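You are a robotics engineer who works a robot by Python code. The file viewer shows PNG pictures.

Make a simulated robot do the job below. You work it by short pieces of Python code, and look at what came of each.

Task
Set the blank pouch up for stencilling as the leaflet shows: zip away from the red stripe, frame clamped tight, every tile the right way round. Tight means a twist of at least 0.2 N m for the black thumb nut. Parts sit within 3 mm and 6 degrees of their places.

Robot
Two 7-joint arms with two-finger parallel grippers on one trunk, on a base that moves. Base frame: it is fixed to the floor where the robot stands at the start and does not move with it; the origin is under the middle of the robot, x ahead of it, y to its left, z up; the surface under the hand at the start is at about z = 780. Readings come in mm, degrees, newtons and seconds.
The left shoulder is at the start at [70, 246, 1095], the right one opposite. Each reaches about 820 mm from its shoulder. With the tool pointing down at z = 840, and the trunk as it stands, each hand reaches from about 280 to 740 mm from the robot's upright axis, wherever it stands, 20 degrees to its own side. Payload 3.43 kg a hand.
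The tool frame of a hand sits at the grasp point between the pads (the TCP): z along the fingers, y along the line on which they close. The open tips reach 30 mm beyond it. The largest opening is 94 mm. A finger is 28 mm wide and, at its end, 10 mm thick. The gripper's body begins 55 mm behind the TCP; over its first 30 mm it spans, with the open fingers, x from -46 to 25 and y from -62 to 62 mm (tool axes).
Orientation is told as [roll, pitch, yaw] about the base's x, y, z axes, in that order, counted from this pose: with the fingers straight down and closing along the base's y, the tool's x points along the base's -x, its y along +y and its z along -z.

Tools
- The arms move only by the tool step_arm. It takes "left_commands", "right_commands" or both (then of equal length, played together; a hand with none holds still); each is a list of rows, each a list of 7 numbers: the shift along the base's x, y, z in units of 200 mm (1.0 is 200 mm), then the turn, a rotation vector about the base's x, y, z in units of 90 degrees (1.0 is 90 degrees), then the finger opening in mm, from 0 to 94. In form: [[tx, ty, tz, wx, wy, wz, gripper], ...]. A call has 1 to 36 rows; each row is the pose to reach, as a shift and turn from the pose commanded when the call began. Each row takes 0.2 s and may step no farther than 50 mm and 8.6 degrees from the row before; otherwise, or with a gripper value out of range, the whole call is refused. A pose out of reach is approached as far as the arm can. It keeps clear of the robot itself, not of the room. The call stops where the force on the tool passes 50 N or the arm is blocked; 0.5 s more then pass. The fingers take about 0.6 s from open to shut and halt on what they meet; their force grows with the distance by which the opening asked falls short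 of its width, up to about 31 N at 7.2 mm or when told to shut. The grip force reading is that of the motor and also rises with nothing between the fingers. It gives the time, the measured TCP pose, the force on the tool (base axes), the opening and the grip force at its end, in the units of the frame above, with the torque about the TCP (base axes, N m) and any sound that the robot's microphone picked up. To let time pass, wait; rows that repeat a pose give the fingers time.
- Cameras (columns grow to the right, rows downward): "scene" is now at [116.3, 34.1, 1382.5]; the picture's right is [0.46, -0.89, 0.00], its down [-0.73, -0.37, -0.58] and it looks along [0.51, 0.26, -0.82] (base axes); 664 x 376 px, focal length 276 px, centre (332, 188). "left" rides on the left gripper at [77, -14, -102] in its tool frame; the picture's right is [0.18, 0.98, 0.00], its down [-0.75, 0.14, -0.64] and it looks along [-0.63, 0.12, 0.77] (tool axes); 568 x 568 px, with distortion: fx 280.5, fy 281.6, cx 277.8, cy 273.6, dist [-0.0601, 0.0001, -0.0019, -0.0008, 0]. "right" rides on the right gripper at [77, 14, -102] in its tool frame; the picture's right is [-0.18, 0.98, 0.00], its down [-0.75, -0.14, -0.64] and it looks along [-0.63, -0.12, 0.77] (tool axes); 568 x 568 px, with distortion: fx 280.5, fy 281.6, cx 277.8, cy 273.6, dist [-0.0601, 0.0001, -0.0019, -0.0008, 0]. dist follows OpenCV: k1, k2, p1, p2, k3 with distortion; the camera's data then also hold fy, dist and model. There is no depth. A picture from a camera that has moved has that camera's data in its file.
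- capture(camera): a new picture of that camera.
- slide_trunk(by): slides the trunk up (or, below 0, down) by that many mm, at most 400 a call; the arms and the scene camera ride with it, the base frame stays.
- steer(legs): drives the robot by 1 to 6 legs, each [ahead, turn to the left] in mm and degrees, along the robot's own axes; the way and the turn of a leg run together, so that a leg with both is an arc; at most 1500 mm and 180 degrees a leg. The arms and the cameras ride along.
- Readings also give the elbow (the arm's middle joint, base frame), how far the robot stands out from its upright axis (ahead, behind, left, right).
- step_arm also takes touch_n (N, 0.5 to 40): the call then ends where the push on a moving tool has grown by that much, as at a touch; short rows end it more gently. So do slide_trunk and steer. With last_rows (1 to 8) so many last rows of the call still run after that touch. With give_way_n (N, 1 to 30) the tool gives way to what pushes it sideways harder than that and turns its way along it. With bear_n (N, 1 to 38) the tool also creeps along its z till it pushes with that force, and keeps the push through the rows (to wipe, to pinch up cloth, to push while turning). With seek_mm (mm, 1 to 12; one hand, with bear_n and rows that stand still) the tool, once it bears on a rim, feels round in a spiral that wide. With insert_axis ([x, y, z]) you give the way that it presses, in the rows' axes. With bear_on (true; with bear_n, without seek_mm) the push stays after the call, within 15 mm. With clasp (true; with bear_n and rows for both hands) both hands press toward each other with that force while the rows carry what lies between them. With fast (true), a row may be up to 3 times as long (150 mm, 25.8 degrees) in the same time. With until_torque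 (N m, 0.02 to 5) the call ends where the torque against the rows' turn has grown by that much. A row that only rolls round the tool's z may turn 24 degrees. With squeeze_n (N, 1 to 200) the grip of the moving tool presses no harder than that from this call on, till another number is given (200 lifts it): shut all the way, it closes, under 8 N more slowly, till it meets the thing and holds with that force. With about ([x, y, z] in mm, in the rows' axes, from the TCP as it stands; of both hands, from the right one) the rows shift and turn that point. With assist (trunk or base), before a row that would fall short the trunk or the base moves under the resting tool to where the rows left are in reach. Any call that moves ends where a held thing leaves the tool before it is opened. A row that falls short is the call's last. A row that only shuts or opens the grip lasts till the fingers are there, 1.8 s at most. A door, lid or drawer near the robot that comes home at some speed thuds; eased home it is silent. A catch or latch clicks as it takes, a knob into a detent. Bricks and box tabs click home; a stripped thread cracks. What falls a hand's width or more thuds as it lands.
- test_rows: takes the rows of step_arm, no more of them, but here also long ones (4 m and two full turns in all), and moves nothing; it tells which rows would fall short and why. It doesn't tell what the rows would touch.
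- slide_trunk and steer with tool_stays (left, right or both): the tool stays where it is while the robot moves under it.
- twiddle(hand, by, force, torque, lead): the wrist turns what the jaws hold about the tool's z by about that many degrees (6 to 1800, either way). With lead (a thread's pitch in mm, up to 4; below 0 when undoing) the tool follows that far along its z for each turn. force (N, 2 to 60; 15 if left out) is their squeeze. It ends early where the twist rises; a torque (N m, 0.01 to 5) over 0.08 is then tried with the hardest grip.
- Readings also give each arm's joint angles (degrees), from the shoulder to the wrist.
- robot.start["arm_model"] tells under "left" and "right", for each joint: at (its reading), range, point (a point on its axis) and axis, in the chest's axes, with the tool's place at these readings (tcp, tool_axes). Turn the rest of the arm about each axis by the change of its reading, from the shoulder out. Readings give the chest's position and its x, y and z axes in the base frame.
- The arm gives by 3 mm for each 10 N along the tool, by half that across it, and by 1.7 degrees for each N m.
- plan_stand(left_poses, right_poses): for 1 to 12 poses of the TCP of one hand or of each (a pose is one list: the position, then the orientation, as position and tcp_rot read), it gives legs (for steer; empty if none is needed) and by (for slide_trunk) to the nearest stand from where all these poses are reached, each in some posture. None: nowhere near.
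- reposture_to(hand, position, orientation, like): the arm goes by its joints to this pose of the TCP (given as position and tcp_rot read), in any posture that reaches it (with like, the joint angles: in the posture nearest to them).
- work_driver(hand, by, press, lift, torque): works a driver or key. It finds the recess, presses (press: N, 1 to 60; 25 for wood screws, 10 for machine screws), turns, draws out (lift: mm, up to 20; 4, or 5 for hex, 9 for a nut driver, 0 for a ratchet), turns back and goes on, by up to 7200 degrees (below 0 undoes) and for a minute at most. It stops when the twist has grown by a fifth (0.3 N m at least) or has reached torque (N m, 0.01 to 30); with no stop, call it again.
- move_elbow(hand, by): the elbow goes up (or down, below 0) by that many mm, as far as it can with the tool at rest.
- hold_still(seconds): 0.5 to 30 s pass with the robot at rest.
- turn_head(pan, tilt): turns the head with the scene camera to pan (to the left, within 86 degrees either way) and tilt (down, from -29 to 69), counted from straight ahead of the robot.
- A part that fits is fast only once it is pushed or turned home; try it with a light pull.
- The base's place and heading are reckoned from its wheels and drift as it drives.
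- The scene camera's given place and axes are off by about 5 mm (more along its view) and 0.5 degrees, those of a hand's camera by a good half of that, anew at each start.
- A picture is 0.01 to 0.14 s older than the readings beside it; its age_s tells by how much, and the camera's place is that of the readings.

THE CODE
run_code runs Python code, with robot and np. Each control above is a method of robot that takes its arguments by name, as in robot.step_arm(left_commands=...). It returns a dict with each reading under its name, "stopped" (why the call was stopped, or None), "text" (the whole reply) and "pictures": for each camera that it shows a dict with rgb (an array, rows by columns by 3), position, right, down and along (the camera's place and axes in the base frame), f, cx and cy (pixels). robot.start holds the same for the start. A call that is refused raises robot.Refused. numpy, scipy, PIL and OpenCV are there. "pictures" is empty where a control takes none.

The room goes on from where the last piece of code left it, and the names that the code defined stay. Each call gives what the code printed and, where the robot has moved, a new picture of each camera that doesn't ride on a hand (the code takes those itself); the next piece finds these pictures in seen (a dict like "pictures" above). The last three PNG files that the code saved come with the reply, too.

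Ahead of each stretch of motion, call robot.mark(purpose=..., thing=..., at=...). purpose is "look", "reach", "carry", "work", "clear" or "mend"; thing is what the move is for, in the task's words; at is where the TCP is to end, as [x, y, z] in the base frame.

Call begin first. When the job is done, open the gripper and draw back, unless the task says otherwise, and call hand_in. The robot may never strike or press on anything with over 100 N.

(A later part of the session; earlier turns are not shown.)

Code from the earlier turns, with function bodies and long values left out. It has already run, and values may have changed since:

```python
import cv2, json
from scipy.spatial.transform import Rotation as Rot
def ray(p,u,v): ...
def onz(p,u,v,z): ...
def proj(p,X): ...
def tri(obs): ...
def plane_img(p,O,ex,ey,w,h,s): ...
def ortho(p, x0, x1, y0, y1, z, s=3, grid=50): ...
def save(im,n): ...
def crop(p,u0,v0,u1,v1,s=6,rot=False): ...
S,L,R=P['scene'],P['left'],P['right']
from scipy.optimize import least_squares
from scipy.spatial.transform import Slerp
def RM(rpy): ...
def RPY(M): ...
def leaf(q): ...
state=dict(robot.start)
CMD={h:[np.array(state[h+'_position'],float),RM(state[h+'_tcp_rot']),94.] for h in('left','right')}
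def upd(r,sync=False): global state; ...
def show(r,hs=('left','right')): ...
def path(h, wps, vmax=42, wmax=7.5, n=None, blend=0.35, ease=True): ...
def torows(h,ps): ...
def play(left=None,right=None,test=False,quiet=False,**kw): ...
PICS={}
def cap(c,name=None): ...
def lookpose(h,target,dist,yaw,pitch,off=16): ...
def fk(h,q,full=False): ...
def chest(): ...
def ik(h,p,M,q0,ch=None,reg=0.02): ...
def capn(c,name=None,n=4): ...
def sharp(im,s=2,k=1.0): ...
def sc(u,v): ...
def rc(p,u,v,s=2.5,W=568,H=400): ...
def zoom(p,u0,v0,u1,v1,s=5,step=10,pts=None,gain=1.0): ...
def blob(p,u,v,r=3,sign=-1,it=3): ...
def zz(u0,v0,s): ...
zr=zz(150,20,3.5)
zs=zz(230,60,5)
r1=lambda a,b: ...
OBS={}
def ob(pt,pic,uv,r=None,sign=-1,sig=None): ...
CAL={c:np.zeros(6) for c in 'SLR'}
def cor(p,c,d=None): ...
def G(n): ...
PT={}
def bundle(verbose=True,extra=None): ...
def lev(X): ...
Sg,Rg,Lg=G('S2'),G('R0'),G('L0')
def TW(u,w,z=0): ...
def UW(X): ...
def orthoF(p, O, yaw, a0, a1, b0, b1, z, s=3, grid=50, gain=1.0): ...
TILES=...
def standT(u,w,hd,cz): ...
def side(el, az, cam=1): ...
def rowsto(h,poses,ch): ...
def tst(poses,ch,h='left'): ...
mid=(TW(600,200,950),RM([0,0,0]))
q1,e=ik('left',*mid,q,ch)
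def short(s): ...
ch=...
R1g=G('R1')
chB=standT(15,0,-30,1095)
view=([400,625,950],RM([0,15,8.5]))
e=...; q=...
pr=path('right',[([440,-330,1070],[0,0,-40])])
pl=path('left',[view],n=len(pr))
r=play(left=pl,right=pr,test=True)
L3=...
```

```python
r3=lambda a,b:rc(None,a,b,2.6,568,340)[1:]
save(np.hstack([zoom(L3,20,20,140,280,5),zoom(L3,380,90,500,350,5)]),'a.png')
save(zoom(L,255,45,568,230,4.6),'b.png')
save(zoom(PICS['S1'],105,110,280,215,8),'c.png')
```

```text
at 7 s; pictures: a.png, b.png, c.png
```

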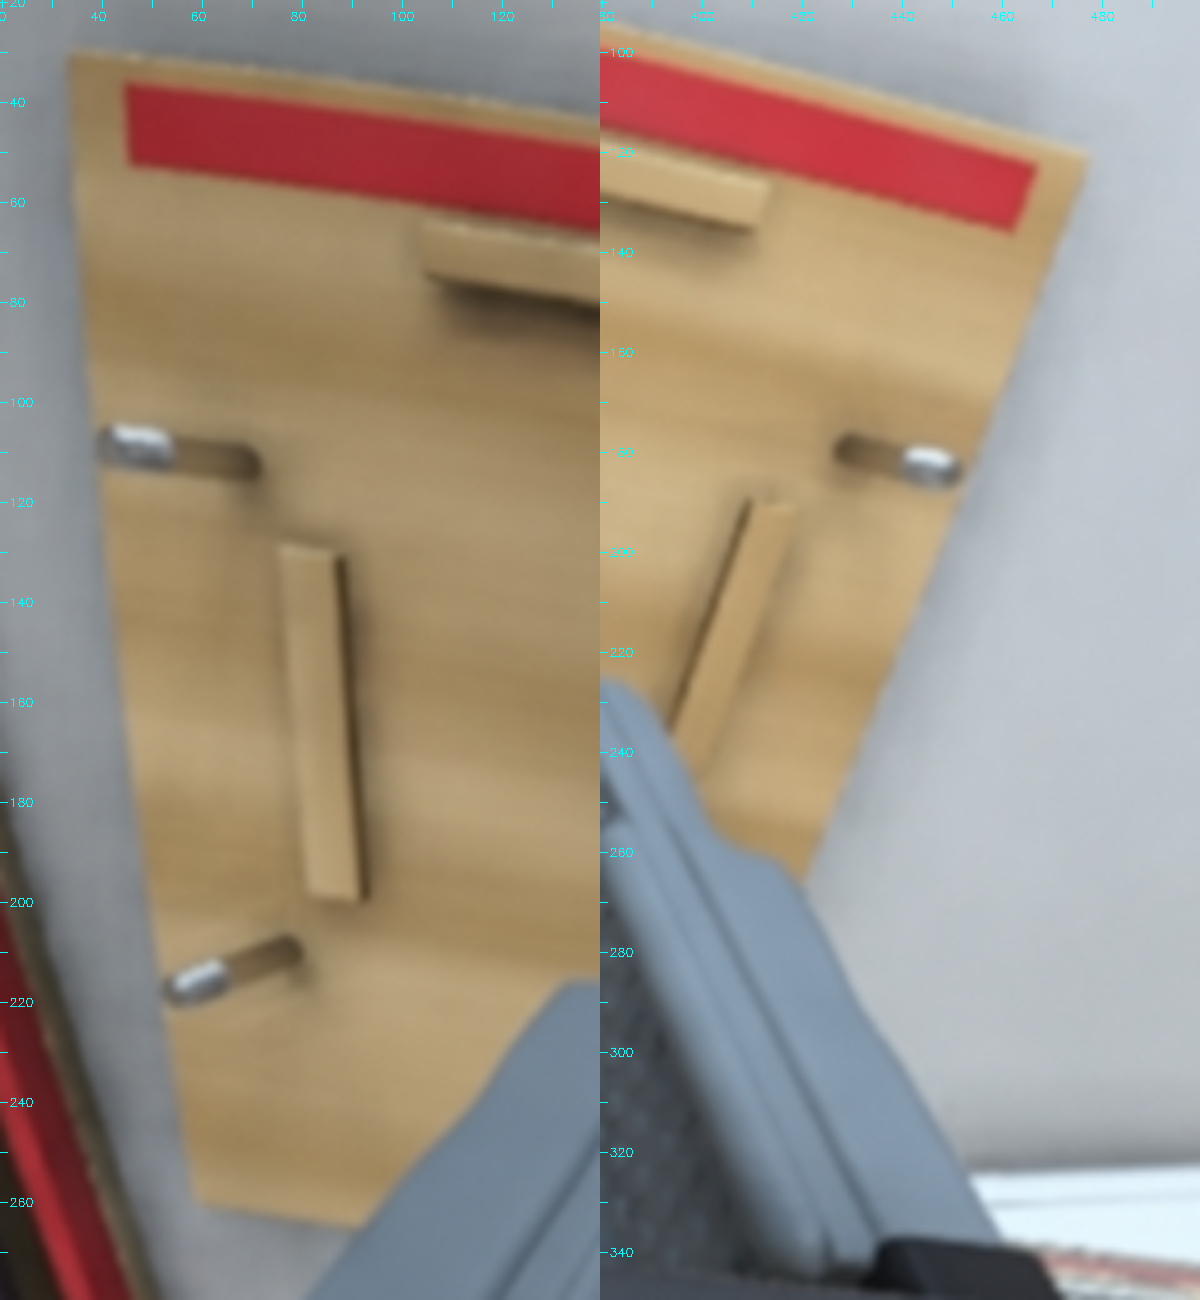

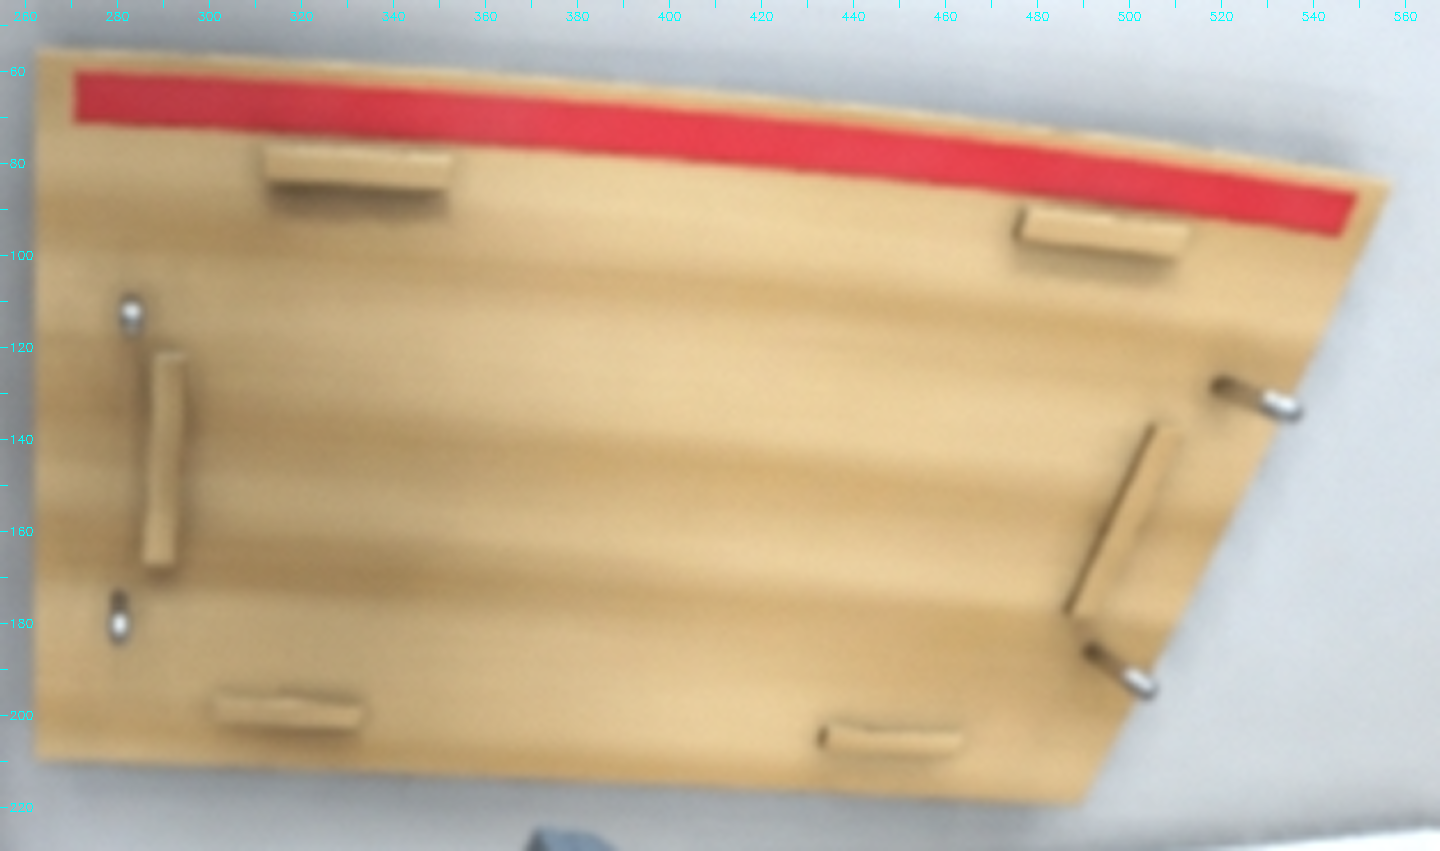

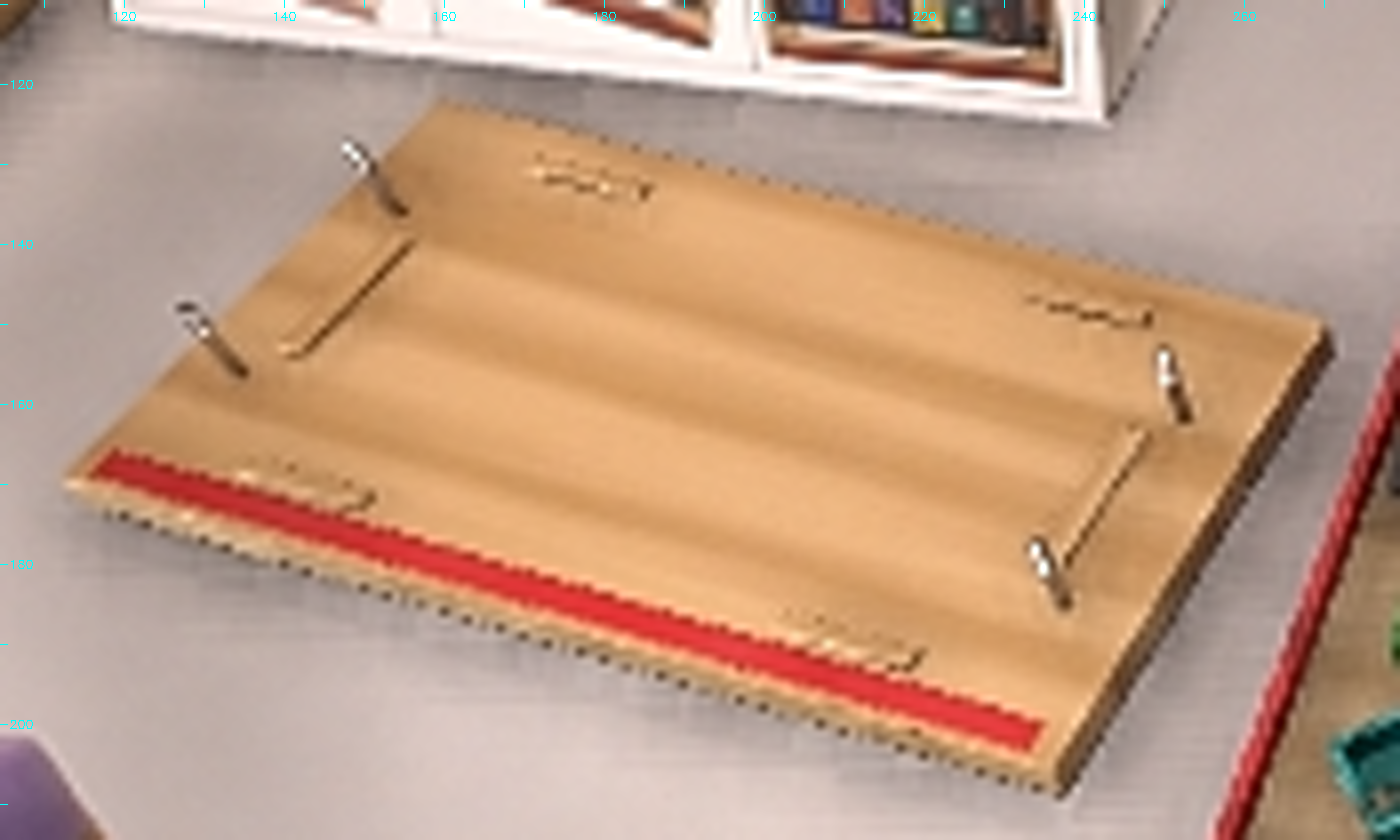

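```python
za=zz(20,20,5);zb=lambda a,b:zz(380,90,5)(a-600,b);zc=zz(255,45,4.6);zd=zz(105,110,8)
for n in['sNR','sFR','sFL','sNL','BNR','BFR','BFL']: OBS.pop(n)
for n,a,c,d in[('BNR',za(67,54),(35,48),(1058,779)),('BFR',za(197,1203),(35,761),(1327,321)),('BNL',zb(1091,159),(1392,185),(63,481)),('BFL',None,(1084,805),(441,97)),
 ('rNR',za(124,84),(75,71),(1030,753)),('rFR',za(129,165),(74,123),(1047,724)),('rNL',zb(1038,163),(1358,194),(87,474)),('rFL',zb(1014,234),(1339,238),(114,450)),
 ('sbNR',za(245,464),None,(1064,602)),('sbFR',za(287,950),(119,601),(1184,416)),('sbNL',zb(850,450),(1220,385),(241,371)),('sbFL',None,(1092,651),(402,209)),
 ('stNR',za(114,444),(131,315),(1035,545)),('stFR',za(180,992),(119,633),(1163,354)),('stNL',zb(947,471),(1292,410),(184,308)),('stFL',None,(1148,689),(348,148))]:
    if a: ob(n,'L3',a,sig=.4)
    if c: ob(n,'L0',zc(*c),sig=.4)
    ob(n,'S1',zd(*d),sig=.6)
ob('BNR','R0',zr(1425,94));ob('BFR','R0',zr(1350,602));ob('fFL','L3',r3(1457,148),4.5)
PERR={};STAND={};SOFF={0:np.zeros(3)}
def cor2(p,c,d,e,so):
    q=cor(p,c,d);q=cor(q,c,e)
    A=Rot.from_euler('z',so[2],degrees=True).as_matrix();t=np.array([so[0],so[1],0])
    for k in('right','down','along'): q[k]=A@q[k]
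    q['position']=A@q['position']+t
    return q
def G(n): return cor2(PICS[n],n[0],CAL[n[0]],PERR.get(n,np.zeros(6)),SOFF[STAND.get(n,0)])
def bundle(verbose=True,extra=None,only=None):
    names=[n for n in OBS if len(OBS[n])>1]
    X0=np.array([PT[n] if n in PT else tri([(G(k),*v[0]) for k,v in OBS[n].items()])[0] for n in names])
    pics=sorted({k for n in names for k in OBS[n]});sts=sorted({STAND.get(k,0) for k in pics}-{0})
    I={k:[i for i,n in enumerate(names) if k in OBS[n]] for k in pics}
    UV={k:np.array([OBS[names[i]][k][0] for i in I[k]]) for k in pics};SG={k:np.array([OBS[names[i]][k][1] for i in I[k]])[:,None] for k in pics}
    a=18+6*len(pics);b=a+3*len(sts)
    def f(x,det=False):
        cal={c:x[6*i:6*i+6] for i,c in enumerate('SLR')};pe=x[18:a].reshape(-1,6);so={0:np.zeros(3),**dict(zip(sts,x[a:b].reshape(-1,3)))};X=x[b:].reshape(-1,3);res=[];D={}
        for j,k in enumerate(pics):
            e=proj(cor2(PICS[k],k[0],cal[k[0]],pe[j],so[STAND.get(k,0)]),X[I[k]])-UV[k];res.append((e/SG[k]).ravel())
            if det:
                for i,ee in zip(I[k],e): D.setdefault(names[i],{})[k]=np.round(ee,1).tolist()
        res+=[cal['S']/[4,4,7,.4,.4,.4],cal['L']/[2,2,3,.3,.3,.3],cal['R']/[2,2,3,.3,.3,.3],(pe/[.4,.4,.4,.08,.08,.08]).ravel(),(x[a:b].reshape(-1,3)/[10,10,1]).ravel()]
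        if extra: res.append(np.array(extra(dict(zip(names,X)))))
        return D if det else np.concatenate(res)
    x0=np.r_[CAL['S'],CAL['L'],CAL['R'],np.ravel([PERR.get(k,np.zeros(6)) for k in pics]),np.ravel([SOFF[s] for s in sts]),X0.ravel()]
    s=least_squares(f,x0,loss='soft_l1',f_scale=2,max_nfev=25)
    for i,c in enumerate('SLR'): CAL[c]=s.x[6*i:6*i+6].copy()
    PERR.update(zip(pics,s.x[18:a].reshape(-1,6)));SOFF.update(zip(sts,s.x[a:b].reshape(-1,3)))
    D=f(s.x,True);PT.update(zip(names,s.x[b:].reshape(-1,3)))
    print(CAL,'rms',np.sqrt(np.mean(s.fun**2)),SOFF)
    if verbose:
        for n in names:
            if only is None or any(k in only for k in OBS[n]): print(n,PT[n],D[n])
        print({k:PERR[k] for k in pics if only is None or k in only})
GROUPS=[['n1','n2','n3','n4'],['fNL','fFL','fNR','fFR'],['b1n','b1f','b2n','b2f'],['tNL','tFL','tFR','tNR'],['BNR','BFR','BFL','BNL','rNR','rFR','rNL','rFL','sbNR','sbFR','sbNL','sbFL'],['stNR','stFR','stFL','stNL']]
def lev(X):
    o=[]
    for g in GROUPS:
        z=np.array([X[k][2] for k in g if k in X]);o+=list((z-z.mean())/.25)
    for k in('NR','FR','NL','FL'): o+=list((X['sb'+k]-X['st'+k])[:2]/.2)
    return o
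for n in['BNR','BFR','BFL']: PT.pop(n,None)
bundle(extra=lev)
```

```text
{'S': array([ 0.33, -0.2 , -4.32, -0.34,  0.33,  0.45]), 'L': array([ 2.27, -1.23, -0.66,  0.15, -0.52, -0.42]), 'R': array([ 0.26,  1.15,  2.95,  0.1 , -0.13, -0.02])} rms 0.6024328259308438 {0: array([0., 0., 0.])}
n1 [403.03 246.71 805.2 ] {'L0': [0.0, -0.1], 'R0': [-0.1, 0.1], 'S2': [-0.2, -0.0]}
n2 [460.09 198.46 805.16] {'L0': [-0.0, -0.0], 'R0': [0.1, 0.0], 'S2': [0.0, -0.0]}
n3 [495.19 124.04 805.16] {'L0': [-0.1, 0.0], 'R0': [0.0, 0.1], 'S2': [-0.1, 0.1]}
n4 [511.37  73.04 805.2 ] {'L0': [0.0, 0.0], 'R0': [0.0, -0.0], 'S2': [0.1, 0.1]}
fNL [481.05 360.   808.21] {'L0': [0.4, -0.2], 'R0': [-0.1, 0.2], 'S2': [0.3, 0.2]}
fFL [560.45 384.09 807.95] {'L0': [0.0, -0.1], 'L3': [-0.2, 0.3], 'R0': [0.2, -0.2], 'S2': [-0.0, 0.0]}
fNR [576.74  47.78 808.19] {'L0': [0.2, 0.0], 'R0': [-0.0, -0.1], 'S2': [0.2, 0.1]}
fFR [656.51  72.74 808.11] {'L0': [-0.0, -0.1], 'R0': [0.0, 0.0], 'R1': [-0.0, 0.0], 'S2': [-0.0, -0.1]}
b1n [560.35  -5.99 802.02] {'R0': [0.0, -0.0], 'S2': [0.1, -0.0]}
b1f [644.04   2.71 801.99] {'L0': [-0.0, 0.2], 'R0': [0.2, 0.2], 'R1': [-0.1, -0.2], 'S2': [-0.1, -0.0]}
b2n [739.87   7.22 802.04] {'L0': [0.0, -0.0], 'R0': [0.1, -0.1], 'R1': [-0.1, 0.0], 'S2': [0.0, -0.0]}
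b2f [819.45  31.97 802.02] {'R1': [-0.1, -0.0], 'S2': [-0.1, -0.1]}
tNL [306.57 339.95 798.4 ] {'L0': [0.1, -0.1], 'R0': [-0.5, -0.0], 'S2': [-0.8, -1.1]}
tFL [734.18 469.77 798.43] {'L0': [0.4, 0.5], 'R0': [-0.6, -0.7], 'S2': [-0.0, 0.0]}
tFR [889.71 -36.21 798.36] {'L0': [-0.5, -0.6], 'R1': [0.7, 0.4], 'S2': [0.3, -0.2]}
tNR [ 463.34 -167.5   798.39] {'R0': [-0.2, -0.3], 'S2': [0.1, -0.5]}
pNR [701.43  26.48 792.56] {'L0': [0.0, 0.4], 'R0': [-0.3, 0.1], 'R1': [0.2, -0.1], 'S2': [-0.0, 0.5]}
pNL [628.02 302.8  813.14] {'R1': [-0.1, -0.1], 'S2': [-0.0, -0.3]}
pFL [762.5  338.89 812.9 ] {'L0': [0.2, -0.2], 'R1': [0.1, -0.1], 'S2': [0.6, -0.4]}
pFR [831.75  61.35 795.93] {'R1': [0.2, 0.3], 'S2': [0.2, 1.0]}
stripN [615.99 355.73 798.52] {'L0': [-0.1, 0.3], 'R0': [-0.1, -0.4], 'S2': [-0.1, -0.1]}
stripF [730.53 392.92 796.98] {'R1': [0.0, 0.0], 'S2': [-0.0, 0.1]}
lBR [577.5  581.05 785.66] {'L0': [-0.5, 0.0], 'L2': [0.0, 0.0], 'S2': [-0.6, 0.2]}
BNR [324.68 403.78 798.88] {'L0': [-0.2, 0.4], 'L3': [-0.2, -0.5], 'R0': [1.8, 0.7], 'S1': [-0.7, -0.9]}
BFR [521.05 434.63 799.19] {'L0': [0.3, -0.5], 'L3': [-0.2, 0.2], 'R0': [-0.2, 0.1], 'S1': [-0.2, -0.3]}
BNL [268.32 778.18 799.18] {'L0': [0.1, 0.1], 'L3': [-0.1, -0.1], 'S1': [-0.2, -0.8]}
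BFL [463.41 808.8  799.21] {'L0': [-0.1, 0.0], 'S1': [-0.6, -0.1]}
rNR [327.06 414.35 799.3 ] {'L0': [-0.3, -0.2], 'L3': [0.2, 0.1], 'S1': [-0.1, -0.1]}
rFR [338.33 416.19 799.27] {'L0': [-0.2, -0.2], 'L3': [0.1, 0.1], 'S1': [0.0, -0.1]}
rNL [272.88 769.09 799.24] {'L0': [0.1, -0.3], 'L3': [-0.0, 0.2], 'S1': [0.5, 0.1]}
rFL [284.46 771.2  799.21] {'L0': [0.0, -0.0], 'L3': [-0.0, -0.0], 'S1': [0.2, -0.1]}
sbNR [377.14 438.96 799.22] {'L3': [0.0, -0.6], 'S1': [0.2, 0.6]}
sbFR [460.48 451.71 799.34] {'L0': [-0.2, -0.8], 'L3': [0.3, 0.1], 'S1': [0.2, 0.2]}
sbNL [328.18 761.15 799.23] {'L0': [0.0, -0.2], 'L3': [0.1, -0.3], 'S1': [-0.1, 0.2]}
sbFL [411.05 773.69 799.24] {'L0': [-0.0, -0.3], 'S1': [-0.6, 0.3]}
stNR [376.97 438.9  830.81] {'L0': [-0.1, 1.6], 'L3': [0.2, 0.0], 'S1': [0.3, 0.4]}
stFR [460.4  451.73 830.74] {'L0': [-0.2, 0.6], 'L3': [0.0, -0.0], 'S1': [0.1, 0.3]}
stNL [328.03 761.13 830.75] {'L0': [-0.1, 0.5], 'L3': [0.0, 0.2], 'S1': [0.2, 0.4]}
stFL [411.   773.69 830.73] {'L0': [0.0, 0.3], 'S1': [0.4, -0.0]}
{'L0': array([-0.28,  0.02,  0.18,  0.03,  0.02, -0.06]), 'L2': array([ 0.03,  0.03,  0.04, -0.01,  0.01,  0.  ]), 'L3': array([ 0.33, -0.1 , -0.24, -0.01, -0.05,  0.03]), 'R0': array([ 0.18,  0.14,  0.23, -0.01, -0.  ,  0.04]), 'R1': array([-0.17, -0.09, -0.17,  0.02, -0.01, -0.04]), 'S1': array([-0.02,  0.04,  0.03, -0.02, -0.  , -0.01]), 'S2': array([ 0.02, -0.04, -0.04,  0.01,  0.02,  0.02])}
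at 7 s; pictures: none, as the robot has not moved
```

```python
robot.mark(purpose='reach',thing='blank pouch (stand for tray and board)',at=state['left_position'])
r=robot.steer(legs=[[15,-13]],tool_stays='left');upd(r,True);print(r['text'])
L4=capn('left','L4');S4=capn('scene','S4');STAND.update(L4=1,S4=1);SOFF[1]=np.zeros(3)
save(orthoF(G('L4'),[393.6,606.5],8.5,-120,120,-210,210,796,3.5),'b.png')
```

```text
time_s: 10.6
left_position: [400.3, 624.4, 950.2]
left_tcp_rot: [0.2, 14.7, 8.3]
left_force: [0.5, -0.6, 0.1]
left_torque: [0.01, -0.01, -0.06]
left_finger_gap: 94.2
left_grip_force: 0.1
left_joint angles: [137.8, 28.4, -68.9, 81.0, 43.6, -82.1, -35.2]
left_elbow: [342.0, 341.9, 1268.8]
right_position: [369.9, -423.0, 1070.8]
right_tcp_rot: [-0.2, 0.1, -53.4]
right_force: [0.6, 0.5, 0.1]
right_torque: [0.0, 0.02, -0.01]
right_finger_gap: 93.9
right_grip_force: 0.1
right_joint angles: [138.8, 68.6, 61.6, 108.2, 65.9, 127.5, -147.5]
right_elbow: [62.9, -531.6, 1183.7]
trunk travel left (down, up): [-674.0, 166.0]
robot x, y, heading: [14.6, -1.5, -12.9]
stands out: [492.0, 272.0, 774.0, 580.0]
chest position: [16.1, -2.0, 1094.4]
chest axes: [[0.9744, -0.2247, -0.0002], [0.2247, 0.9744, 0.0], [0.0002, -0.0001, 1.0]]
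head pan, tilt: [27.2, 54.8]
at 11 s; pictures: scene, b.png
```

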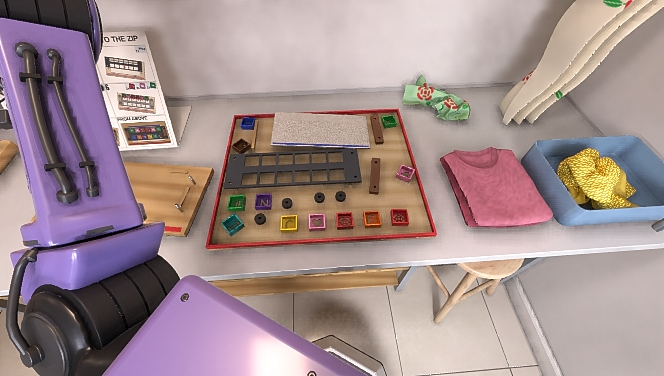

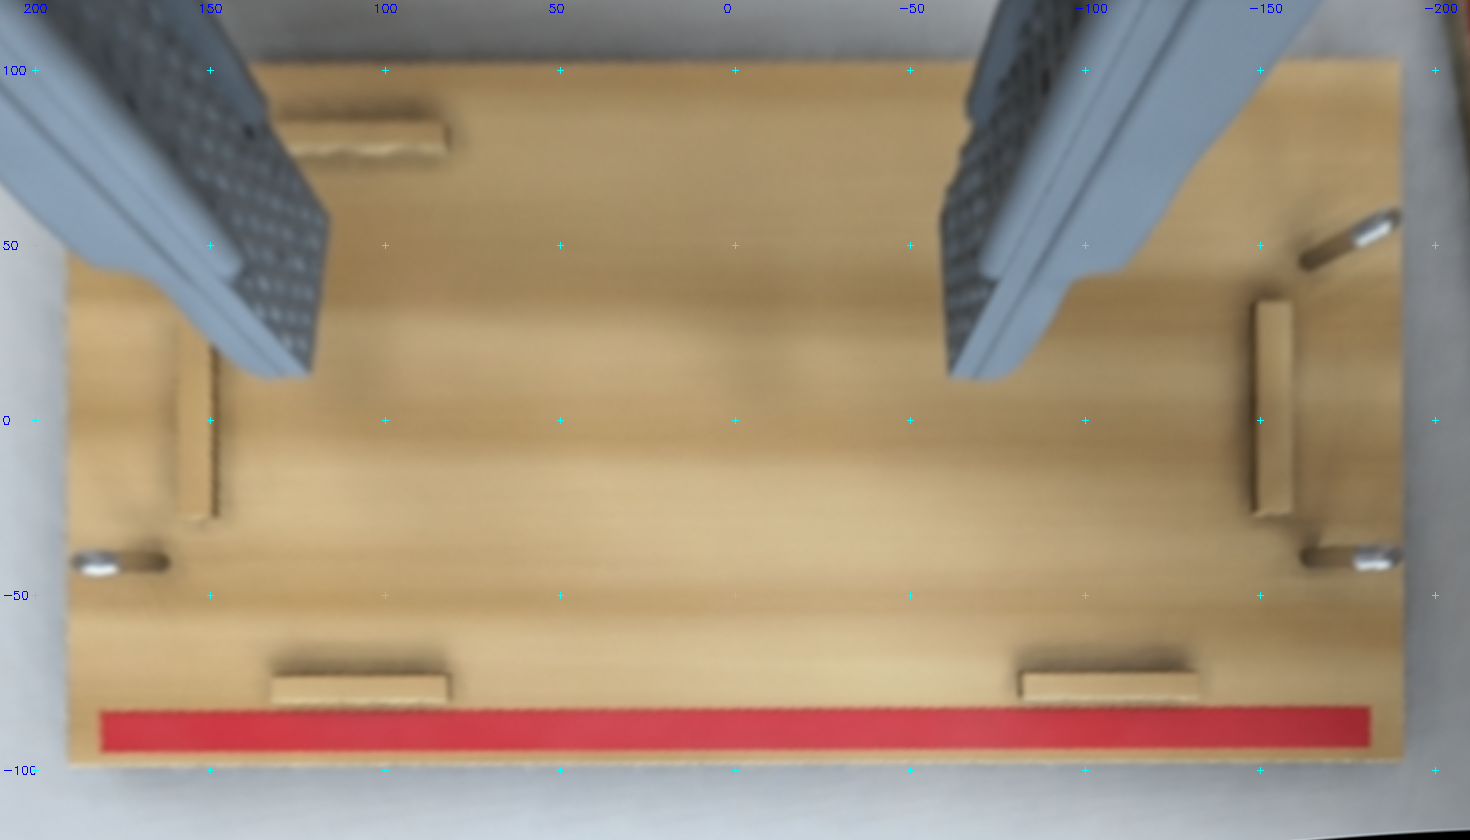

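```python
def track(src,dst,names=None):
    a=cv2.cvtColor(PICS[src]['rgb'],cv2.COLOR_RGB2GRAY);b=cv2.cvtColor(PICS[dst]['rgb'],cv2.COLOR_RGB2GRAY)
    ns=[n for n in OBS if src in OBS[n] and (names is None or n in names)];p=np.array([OBS[n][src][0] for n in ns],np.float32)
    q,st,er=cv2.calcOpticalFlowPyrLK(a,b,p,None,winSize=(15,15),maxLevel=1)
    for n,x,s,y in zip(ns,q,st,p):
        if s and np.linalg.norm(x-y)<8: ob(n,dst,x,sig=OBS[n][src][1])
track('L3','L4')
for n in['n1','n2','n3','n4','fNL','fFL','fNR','fFR','b1n','b1f','b2n','b2f']: ob(n,'S4',proj(G('S4'),PT[n]),2.2)
bundle(extra=lev,only=['L4','S4'])
def tcam(n):
    # camera of picture n in the tool frame
    p=PICS[n];q=cor(p,n[0]);M=p['R'];q=dict(q)
    q['position']=M.T@(q['position']-p['tcp'])
    for k in('right','down','along'): q[k]=M.T@q[k]
    return q
tc=tcam('L4');print(tc['position'],tc['right'],tc['down'],tc['along'])
def toolside(n,x=14,s=8):
    im=plane_img(tcam(n),[x,75,-70],[0,-1,0],[0,0,1],150,110,s).copy()
    for y in range(-70,71,10):
        for z in range(-60,41,10): cv2.drawMarker(im,(int((75-y)*s),int((z+70)*s)),(0,255,255),cv2.MARKER_CROSS,6,1)
        cv2.putText(im,str(y),(int((75-y)*s)-10,12),0,.4,(255,0,0),1)
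    for z in range(-60,41,10): cv2.putText(im,str(z),(2,int((z+70)*s)+4),0,.4,(255,0,0),1)
    return im
save(toolside('L4'),'a.png');save(toolside('L4',-14),'b.png')
```

```text
{'S': array([-0.09, -0.84, -4.56, -0.39,  0.36,  0.46]), 'L': array([ 3.06, -1.16, -0.76,  0.18, -0.56, -0.39]), 'R': array([ 0.43,  0.83,  2.76,  0.13, -0.14, -0.01])} rms 0.6082141631173366 {0: array([0., 0., 0.]), 1: array([-1.52, -0.18, -0.04])}
n1 [402.61 247.13 804.67] {'L0': [0.0, -0.1], 'R0': [-0.1, 0.1], 'S2': [-0.2, 0.0], 'S4': [-0.0, -0.1]}
n2 [459.74 198.78 804.64] {'L0': [-0.1, -0.0], 'R0': [0.0, 0.0], 'S2': [0.0, -0.0], 'S4': [-0.1, -0.0]}
n3 [494.78 124.32 804.65] {'L0': [-0.1, 0.0], 'R0': [0.0, 0.0], 'S2': [-0.1, 0.1], 'S4': [0.0, -0.1]}
n4 [511.01  73.28 804.7 ] {'L0': [0.1, 0.1], 'R0': [0.0, -0.0], 'S2': [0.1, 0.1], 'S4': [0.0, 0.1]}
fNL [480.76 360.56 807.68] {'L0': [0.4, -0.3], 'R0': [-0.1, 0.2], 'S2': [0.3, 0.2], 'S4': [0.1, -0.0]}
fFL [560.23 384.57 807.39] {'L0': [0.0, -0.1], 'L3': [-0.1, 0.2], 'L4': [-0.2, 0.2], 'R0': [0.2, -0.2], 'S2': [-0.1, -0.0], 'S4': [-0.1, 0.4]}
fNR [576.31  48.01 807.66] {'L0': [0.2, -0.0], 'R0': [-0.0, -0.1], 'S2': [0.2, 0.1], 'S4': [0.1, -0.1]}
fFR [656.13  73.   807.58] {'L0': [0.0, -0.1], 'R0': [0.1, -0.0], 'R1': [0.0, 0.0], 'S2': [-0.0, -0.0], 'S4': [0.2, -0.1]}
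b1n [559.9   -5.99 801.52] {'R0': [-0.1, -0.0], 'S2': [0.1, 0.0], 'S4': [-0.2, -0.1]}
b1f [643.6    2.91 801.49] {'L0': [0.0, 0.2], 'R0': [0.2, 0.2], 'R1': [-0.1, -0.2], 'S2': [-0.1, 0.0], 'S4': [0.1, -0.1]}
b2n [739.51   7.41 801.55] {'L0': [0.0, -0.0], 'R0': [0.1, -0.1], 'R1': [-0.1, 0.1], 'S2': [0.0, -0.0], 'S4': [0.1, 0.1]}
b2f [819.12  32.13 801.53] {'R1': [-0.1, 0.0], 'S2': [-0.1, -0.1], 'S4': [-0.0, 0.1]}
BNR [324.67 404.36 798.7 ] {'L0': [-0.3, 0.8], 'L3': [-0.3, -0.1], 'L4': [0.2, -0.7], 'R0': [1.9, 1.1], 'S1': [-0.7, -0.9]}
BFR [520.68 434.88 799.04] {'L0': [0.1, -0.5], 'L3': [-0.5, 0.1], 'L4': [0.5, 0.1], 'R0': [-0.2, 0.1], 'S1': [-0.1, -0.3]}
BNL [268.26 778.8  798.99] {'L0': [-0.1, 0.1], 'L3': [-0.4, -0.0], 'L4': [0.4, -0.1], 'S1': [-0.1, -0.8]}
rNR [326.72 415.1  799.09] {'L0': [-0.3, -0.2], 'L3': [0.4, 0.2], 'L4': [-0.2, -0.1], 'S1': [-0.2, -0.0]}
rFR [337.91 416.85 799.09] {'L0': [-0.2, -0.3], 'L3': [0.2, -0.0], 'L4': [-0.0, 0.2], 'S1': [-0.0, -0.1]}
rNL [272.63 769.92 799.05] {'L0': [0.2, -0.4], 'L3': [-0.0, 0.2], 'L4': [-0.1, 0.1], 'S1': [0.5, 0.1]}
rFL [284.19 772.04 799.03] {'L0': [0.1, -0.1], 'L3': [0.1, -0.1], 'L4': [-0.1, 0.1], 'S1': [0.2, -0.1]}
sbNR [376.96 439.58 799.02] {'L3': [0.0, -0.5], 'L4': [-0.1, -0.1], 'S1': [0.2, 0.6]}
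sbFR [460.09 452.37 799.13] {'L0': [-0.1, -0.8], 'L3': [0.3, -0.0], 'L4': [-0.1, 0.3], 'S1': [0.2, 0.2]}
sbNL [328.02 762.   799.06] {'L0': [0.1, -0.2], 'L3': [0.1, -0.3], 'L4': [-0.1, -0.3], 'S1': [-0.1, 0.2]}
stNR [376.78 439.51 830.74] {'L0': [-0.2, 1.7], 'L3': [0.1, 0.1], 'L4': [0.2, -0.1], 'S1': [0.3, 0.4]}
stFR [460.05 452.4  830.62] {'L0': [-0.2, 0.6], 'L3': [0.1, -0.1], 'L4': [-0.1, -0.0], 'S1': [-0.0, 0.3]}
stNL [327.82 761.95 830.62] {'L0': [-0.0, 0.5], 'L3': [0.1, 0.2], 'L4': [-0.1, 0.2], 'S1': [0.1, 0.4]}
{'L4': array([ 0.13,  0.08, -0.41,  0.  , -0.06,  0.01]), 'S4': array([ 0.11, -0.08,  0.04,  0.02,  0.07, -0.01])}
[ 79.22 -10.56 -98.3 ] [0.19 0.98 0.01] [-0.75  0.15 -0.64] [-0.63  0.11  0.77]
at 11 s; pictures: a.png, b.png
```

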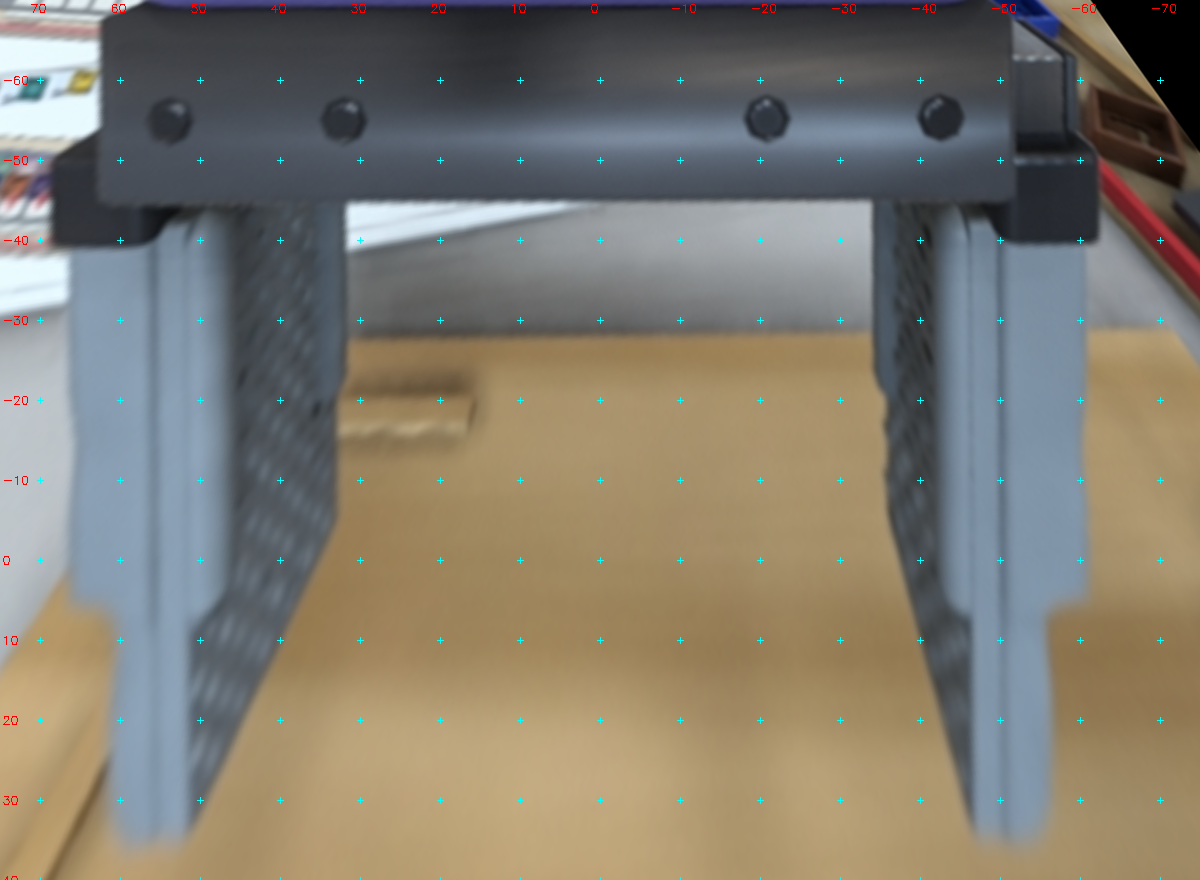

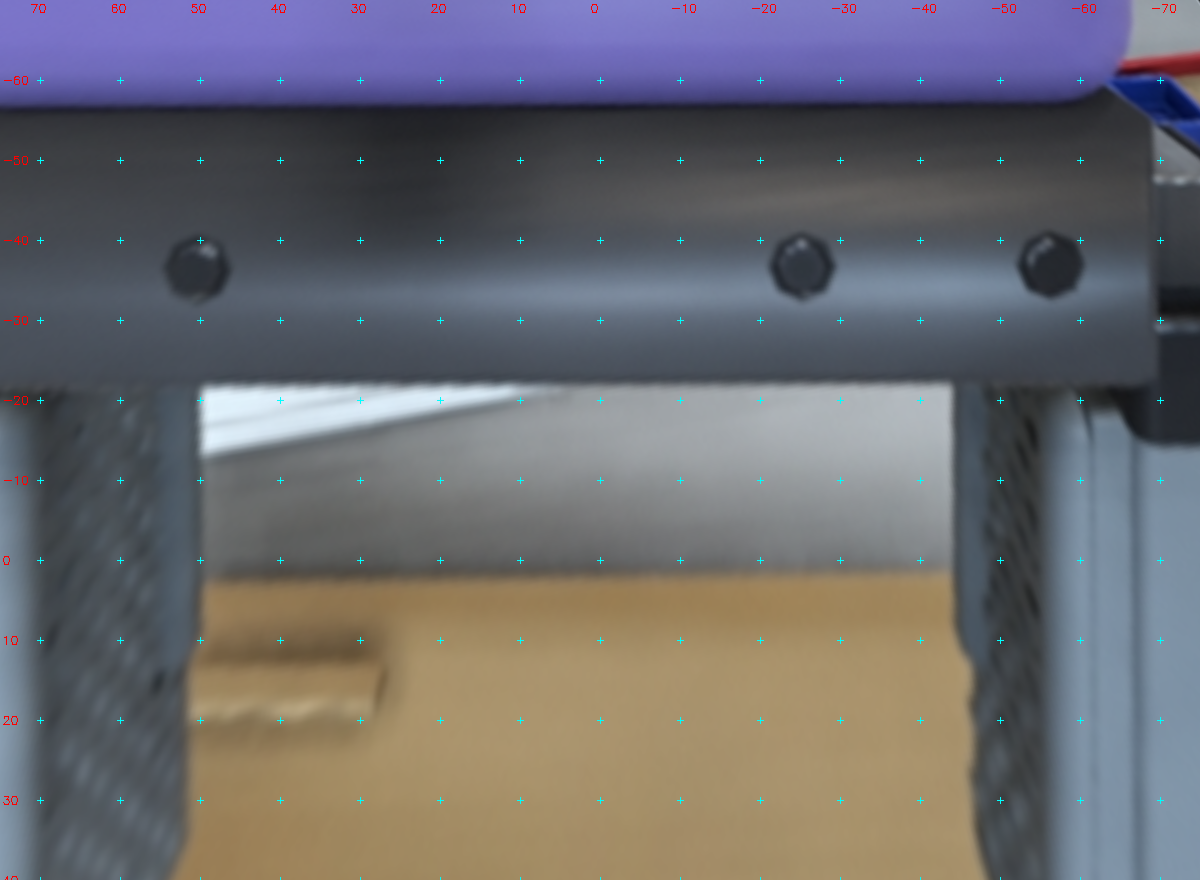

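```python
FING=[(np.array(b,float),proj(tc,a)) for a,b in[([14,51.5,35.3],[14,47.1,30]),([14,-46.7,35.2],[14,-47.1,30]),([-14,51.7,34.5],[-14,47.1,30]),([-14,-46.9,34.5],[-14,-47.1,30])]]
print(FING)
# nominal camera in the tool frame, averaged over pictures
def tnom(c):
    ps=[PICS[k] for k in PICS if k[0]==c];o={}
    o=dict(ps[0]);o['position']=np.mean([p['R'].T@(p['position']-p['tcp']) for p in ps],0)
    for k in('right','down','along'): o[k]=np.mean([p['R'].T@p[k] for p in ps],0)
    print(np.array([p['R'].T@(p['position']-p['tcp']) for p in ps]))
    return o
TN=tnom('L')
import inspect
_src_extra=[]
def bundle(verbose=True,extra=None,only=None):
    extra=extra or lev
    names=[n for n in OBS if len(OBS[n])>1]
    X0=np.array([PT[n] if n in PT else tri([(G(k),*v[0]) for k,v in OBS[n].items()])[0] for n in names])
    pics=sorted({k for n in names for k in OBS[n]});sts=sorted({STAND.get(k,0) for k in pics}-{0})
    I={k:[i for i,n in enumerate(names) if k in OBS[n]] for k in pics}
    UV={k:np.array([OBS[names[i]][k][0] for i in I[k]]) for k in pics};SG={k:np.array([OBS[names[i]][k][1] for i in I[k]])[:,None] for k in pics}
    a=18+6*len(pics);b=a+3*len(sts);FX=np.array([f[0] for f in FING]);FU=np.array([f[1] for f in FING])
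    def f(x,det=False):
        cal={c:x[6*i:6*i+6] for i,c in enumerate('SLR')};pe=x[18:a].reshape(-1,6);so={0:np.zeros(3),**dict(zip(sts,x[a:b].reshape(-1,3)))};X=x[b:].reshape(-1,3);res=[];D={}
        for j,k in enumerate(pics):
            e=proj(cor2(PICS[k],k[0],cal[k[0]],pe[j],so[STAND.get(k,0)]),X[I[k]])-UV[k];res.append((e/SG[k]).ravel())
            if det:
                for i,ee in zip(I[k],e): D.setdefault(names[i],{})[k]=np.round(ee,1).tolist()
        ef=proj(cor(TN,'L',cal['L']),FX)-FU;D['fing']=ef.round(1).tolist()
        res+=[(ef/[.5,1.2]).ravel(),cal['S']/[4,4,7,.4,.4,.4],cal['L']/[2,2,3,.3,.3,.3],cal['R']/[2,2,3,.3,.3,.3],(pe/[.5,.5,.5,.1,.1,.1]).ravel(),(x[a:b].reshape(-1,3)/[10,10,1]).ravel()]
        if extra: res.append(np.array(extra(dict(zip(names,X)))))
        return D if det else np.concatenate(res)
    x0=np.r_[CAL['S'],CAL['L'],CAL['R'],np.ravel([PERR.get(k,np.zeros(6)) for k in pics]),np.ravel([SOFF[s] for s in sts]),X0.ravel()]
    s=least_squares(f,x0,loss='soft_l1',f_scale=2,max_nfev=25)
    for i,c in enumerate('SLR'): CAL[c]=s.x[6*i:6*i+6].copy()
    PERR.update(zip(pics,s.x[18:a].reshape(-1,6)));SOFF.update(zip(sts,s.x[a:b].reshape(-1,3)))
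    D=f(s.x,True);PT.update(zip(names,s.x[b:].reshape(-1,3)))
    print(CAL,'rms',np.sqrt(np.mean(s.fun**2)),SOFF,'fing',D['fing'])
    if verbose:
        for n in names:
            if only is None or any(k in only for k in OBS[n]): print(n,PT[n],{k:v for k,v in D[n].items() if only is None or k in only})
        print({k:PERR[k] for k in pics if only is None or k in only})
bundle(only=['L4','R1'])
print(cor(TN,'L')['position'])
pe=(PT['pNL']+PT['pFL'])/2;print(pe,UW(pe))
app=(TW(752,215,905),side(40,-74))
pl=path('left',[([470,500,960],side(70,-20)),app]);play(left=pl,test=True)
```

```text
[(array([14. , 47.1, 30. ]), array([370.86, 223.83])), (array([ 14. , -47.1,  30. ]), array([186.24, 190.84])), (array([-14. ,  47.1,  30. ]), array([353.41, 264.97])), (array([-14. , -47.1,  30. ]), array([186.33, 238.03]))]
Traceback (most recent call last):
  File "code21", line 11, in <module>
    TN=tnom('L')
  File "code21", line 7, in tnom
    o=dict(ps[0]);o['position']=np.mean([p['R'].T@(p['position']-p['tcp']) for p in ps],0)
                                         ~^^^^^
KeyError: 'R'
at 11 s; pictures: none, as the robot has not moved
```

```python
for k,h in(('L0','left'),('R0','right')): PICS[k]['tcp']=np.array(robot.start[h+'_position']);PICS[k]['R']=RM(robot.start[h+'_tcp_rot'])
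TN=tnom('L')
def bundle(verbose=True,extra=None,only=None):
    extra=extra or lev
    names=[n for n in OBS if len(OBS[n])>1]
    X0=np.array([PT[n] if n in PT else tri([(G(k),*v[0]) for k,v in OBS[n].items()])[0] for n in names])
    pics=sorted({k for n in names for k in OBS[n]});sts=sorted({STAND.get(k,0) for k in pics}-{0})
    I={k:[i for i,n in enumerate(names) if k in OBS[n]] for k in pics}
    UV={k:np.array([OBS[names[i]][k][0] for i in I[k]]) for k in pics};SG={k:np.array([OBS[names[i]][k][1] for i in I[k]])[:,None] for k in pics}
    a=18+6*len(pics);b=a+3*len(sts);FX=np.array([f[0] for f in FING]);FU=np.array([f[1] for f in FING])
    def f(x,det=False):
        cal={c:x[6*i:6*i+6] for i,c in enumerate('SLR')};pe=x[18:a].reshape(-1,6);so={0:np.zeros(3),**dict(zip(sts,x[a:b].reshape(-1,3)))};X=x[b:].reshape(-1,3);res=[];D={}
        for j,k in enumerate(pics):
            e=proj(cor2(PICS[k],k[0],cal[k[0]],pe[j],so[STAND.get(k,0)]),X[I[k]])-UV[k];res.append((e/SG[k]).ravel())
            if det:
                for i,ee in zip(I[k],e): D.setdefault(names[i],{})[k]=np.round(ee,1).tolist()
        ef=proj(cor(TN,'L',cal['L']),FX)-FU;D['fing']=ef.round(1).tolist()
        res+=[(ef/[.5,1.2]).ravel(),cal['S']/[4,4,7,.4,.4,.4],cal['L']/[2,2,3,.3,.3,.3],cal['R']/[2,2,3,.3,.3,.3],(pe/[.5,.5,.5,.1,.1,.1]).ravel(),(x[a:b].reshape(-1,3)/[10,10,1]).ravel()]
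        if extra: res.append(np.array(extra(dict(zip(names,X)))))
        return D if det else np.concatenate(res)
    x0=np.r_[CAL['S'],CAL['L'],CAL['R'],np.ravel([PERR.get(k,np.zeros(6)) for k in pics]),np.ravel([SOFF[s] for s in sts]),X0.ravel()]
    s=least_squares(f,x0,loss='soft_l1',f_scale=2,max_nfev=25)
    for i,c in enumerate('SLR'): CAL[c]=s.x[6*i:6*i+6].copy()
    PERR.update(zip(pics,s.x[18:a].reshape(-1,6)));SOFF.update(zip(sts,s.x[a:b].reshape(-1,3)))
    D=f(s.x,True);PT.update(zip(names,s.x[b:].reshape(-1,3)))
    print(CAL,'rms',np.sqrt(np.mean(s.fun**2)),SOFF,'fing',D['fing'])
    if verbose:
        for n in names:
            if only is None or any(k in only for k in OBS[n]): print(n,PT[n],{k:v for k,v in D[n].items() if only is None or k in only})
        print({k:PERR[k] for k in pics if only is None or k in only})
bundle(only=['L4','R1'])
print(cor(TN,'L')['position'])
pe=(PT['pNL']+PT['pFL'])/2;print(pe,UW(pe))
app=(TW(752,215,905),side(40,-74))
pl=path('left',[([480,480,960],side(68,-50)),app]);play(left=pl,test=True);print(len(pl))
print([np.degrees(Rot.from_matrix(a@b.T).magnitude()) for a,b in[(CMD['left'][1],side(68,-50)),(side(68,-50),app[1]),(CMD['left'][1],app[1])]],RPY(app[1]))
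```

```text
[[  78.78  -13.9  -101.46]
 [  78.95  -15.54 -100.61]
 [  78.31  -12.7  -100.84]
 [  78.82  -13.12  -98.41]
 [  77.29  -13.31  -98.45]]
{'S': array([ 1.62, -1.06, -2.04, -0.32,  0.44,  0.47]), 'L': array([ 1.44,  0.22,  2.75,  0.12, -0.66, -0.4 ]), 'R': array([-0.29,  1.74,  6.06,  0.06, -0.21, -0.02])} rms 0.6324565307982271 {0: array([0., 0., 0.]), 1: array([-1.02,  0.11, -0.02])} fing [[0.1, -0.5], [-0.1, -0.1], [-1.1, 0.2], [0.8, 0.9]]
fFL [564.31 383.46 805.39] {'L4': [-0.2, 0.2]}
fFR [660.22  71.56 805.61] {'R1': [-0.1, 0.0]}
b1f [647.64   1.3  799.52] {'R1': [-0.1, -0.2]}
b2n [743.9    5.7  799.59] {'R1': [-0.1, 0.0]}
b2f [823.91  30.42 799.56] {'R1': [-0.1, 0.0]}
tFR [894.46 -38.22 795.73] {'R1': [0.6, 0.3]}
pNR [705.26  25.04 790.11] {'R1': [0.1, -0.1]}
pNL [631.5  301.72 811.26] {'R1': [-0.1, -0.1]}
pFL [766.45 338.02 810.65] {'R1': [0.1, -0.1]}
pFR [835.53  59.78 794.07] {'R1': [0.2, 0.3]}
stripF [734.25 391.76 794.97] {'R1': [0.0, 0.0]}
BNR [328.45 403.41 796.27] {'L4': [0.2, -0.6]}
BFR [524.85 433.78 796.66] {'L4': [0.5, 0.1]}
BNL [272.27 777.93 796.58] {'L4': [0.4, -0.1]}
rNR [330.5  414.17 796.67] {'L4': [-0.2, -0.0]}
rFR [341.7  415.9  796.66] {'L4': [-0.0, 0.2]}
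rNL [276.62 769.06 796.64] {'L4': [-0.0, 0.1]}
rFL [288.17 771.19 796.62] {'L4': [-0.1, 0.1]}
sbNR [380.77 438.65 796.6 ] {'L4': [-0.1, -0.1]}
sbFR [464.09 451.35 796.73] {'L4': [-0.1, 0.3]}
sbNL [331.94 761.2  796.64] {'L4': [-0.1, -0.3]}
stNR [380.57 438.57 828.31] {'L4': [0.2, -0.1]}
stFR [464.04 451.39 828.21] {'L4': [-0.1, -0.1]}
stNL [331.72 761.16 828.22] {'L4': [-0.1, 0.2]}
{'L4': array([ 0.12,  0.16, -0.7 ,  0.  , -0.1 , -0.01]), 'R1': array([-0.45, -0.2 , -0.26,  0.04, -0.05, -0.09])}
[ 76.8  -11.94 -97.99]
[698.98 319.87 810.95] [761.95 101.53 810.95]
every row is in reach
13
[np.float64(43.28579158421975), np.float64(36.721349060629635), np.float64(53.63266447617787)] [-50.   0.  16.]
at 11 s; pictures: scene
```

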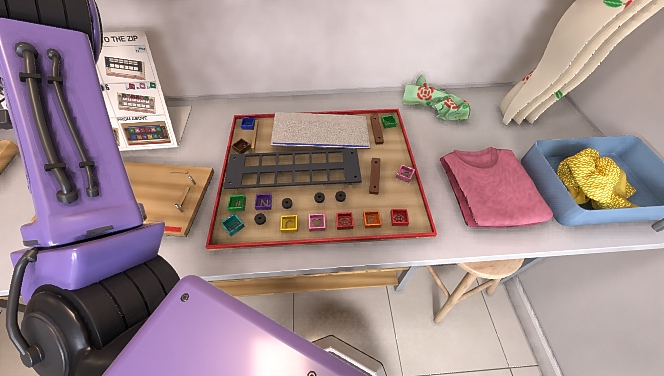

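```python
r=robot.capture(camera='left');print(r['text']);print(list(r.keys()))
for k in['L0','L1','L2','L3','L4','R0','R1']:
    p=PICS[k];M=p['R'];A=np.array([p['right'],p['down'],p['along']]).T
    print(k,p['tcp'],RPY(M),p['position'],M.T@(p['position']-p['tcp']),np.round(Rot.from_matrix(M.T@A).as_euler('xyz',degrees=True),2))
c,A=chest();T,M=fk('left',state['left_joint angles']);print(c+A@T,RPY(A@M),state['left_position'],state['left_tcp_rot'])
print(r['pictures']['left']['position'],PICS['L4']['position'])
```

```text
taken
['stopped', 'text', 'taken', 'pictures']
L0 [ 392.9  436.5 1103. ] [0.  0.1 0. ] [ 314.3  422.6 1204.6] [  78.78  -13.9  -101.46] [-40.14   0.09  79.39]
L1 [ 426.9  759.7 1056.9] [  0.2 -39.9  23.9] [ 319.   694.5 1083.4] [  78.95  -15.54 -100.61] [-40.06  -0.    79.49]
L2 [547.8 663.2 889.7] [  0.3 -38.   19. ] [435.1 610.4 920.9] [  78.31  -12.7  -100.84] [-39.84  -0.17  79.52]
L3 [399.9 624.4 950.4] [ 0.  14.6  8.4] [ 350.9  603.9 1065.5] [ 78.82 -13.12 -98.41] [-39.87   0.07  79.34]
L4 [400.3 624.4 950.2] [ 0.2 14.7  8.3] [ 353.   603.7 1065. ] [ 77.29 -13.31 -98.45] [-39.88   0.03  79.26]
R0 [ 354.4   52.  1103.1] [0.1 0.  0.1] [ 276.7   65.4 1203.9] [  77.68   13.71 -100.78] [-39.92  -0.11 100.76]
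R1 [ 608.8    1.  1039.3] [ -0.  -22.    9.8] [ 500.2   -3.3 1105.3] [  75.18   14.25 -101.56] [-39.8   -0.07 100.52]
[399.93 625.27 949.82] [ 0.23 14.65  8.49] [400.3, 624.4, 950.2] [0.2, 14.7, 8.3]
[ 353.   603.7 1065. ] [ 353.   603.7 1065. ]
at 11 s; pictures: none, as the robot has not moved
```

```python
CURST=1
def cap(c,name=None):
    r=robot.capture(camera=c);p=dict(r['pictures'][c])
    if c!='scene':
        p['tcp']=np.array(state[c+'_position'],float);p['R']=RM(state[c+'_tcp_rot']);p['cmd']=(CMD[c][0].copy(),CMD[c][1].copy())
        cc,A=chest();T,M=fk(c,state[c+'_joint angles']);p['fk']=(cc+A@T,A@M)
    if name: PICS[name]=p
    return p
def capn(c,name=None,n=4):
    ps=[cap(c) for _ in range(n)]
    p=ps[-1];a=np.mean([q['rgb'].astype(float) for q in ps[1:]],0);p['rgb']=np.clip(a+.5,0,255).astype(np.uint8)
    if name:PICS[name]=p;STAND[name]=CURST
    if c=='left':
        M=p['R'];print(name,'cam in tool',M.T@(p['position']-p['tcp']),'read-cmd',p['tcp']-p['cmd'][0],'fk-cmd',p['fk'][0]-p['cmd'][0],'rot read-cmd',Rot.from_matrix(M@p['cmd'][1].T).as_rotvec(degrees=True))
    return p
pl=path('left',[app]);r=play(left=pl,test=True)
if 'every row' in r['text']:
    robot.mark(purpose='reach',thing='blank pouch',at=app[0].tolist())
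    play(left=pl)
    L5=capn('left','L5')
    save(zoom(L5,0,0,568,380,2.5),'a.png')
```

```text
every row is in reach
t 13.0 stopped: None
  left [653.9, 426.0, 902.7] [-50.0, 0.2, 15.8] F [0.0, 0.7, 0.5] T [0.02, -0.01, 0.0] gap 94.2 gf 0.0 J [120.2, 47.0, -18.0, 49.9, 72.8, -100.6, -2.5]
L5 cam in tool [  77.44  -12.94 -100.69] read-cmd [-2.38  0.53 -2.3 ] fk-cmd [-1.55  0.99 -1.46] rot read-cmd [-0.05  0.19 -0.2 ]
at 13 s; pictures: scene, a.png
```

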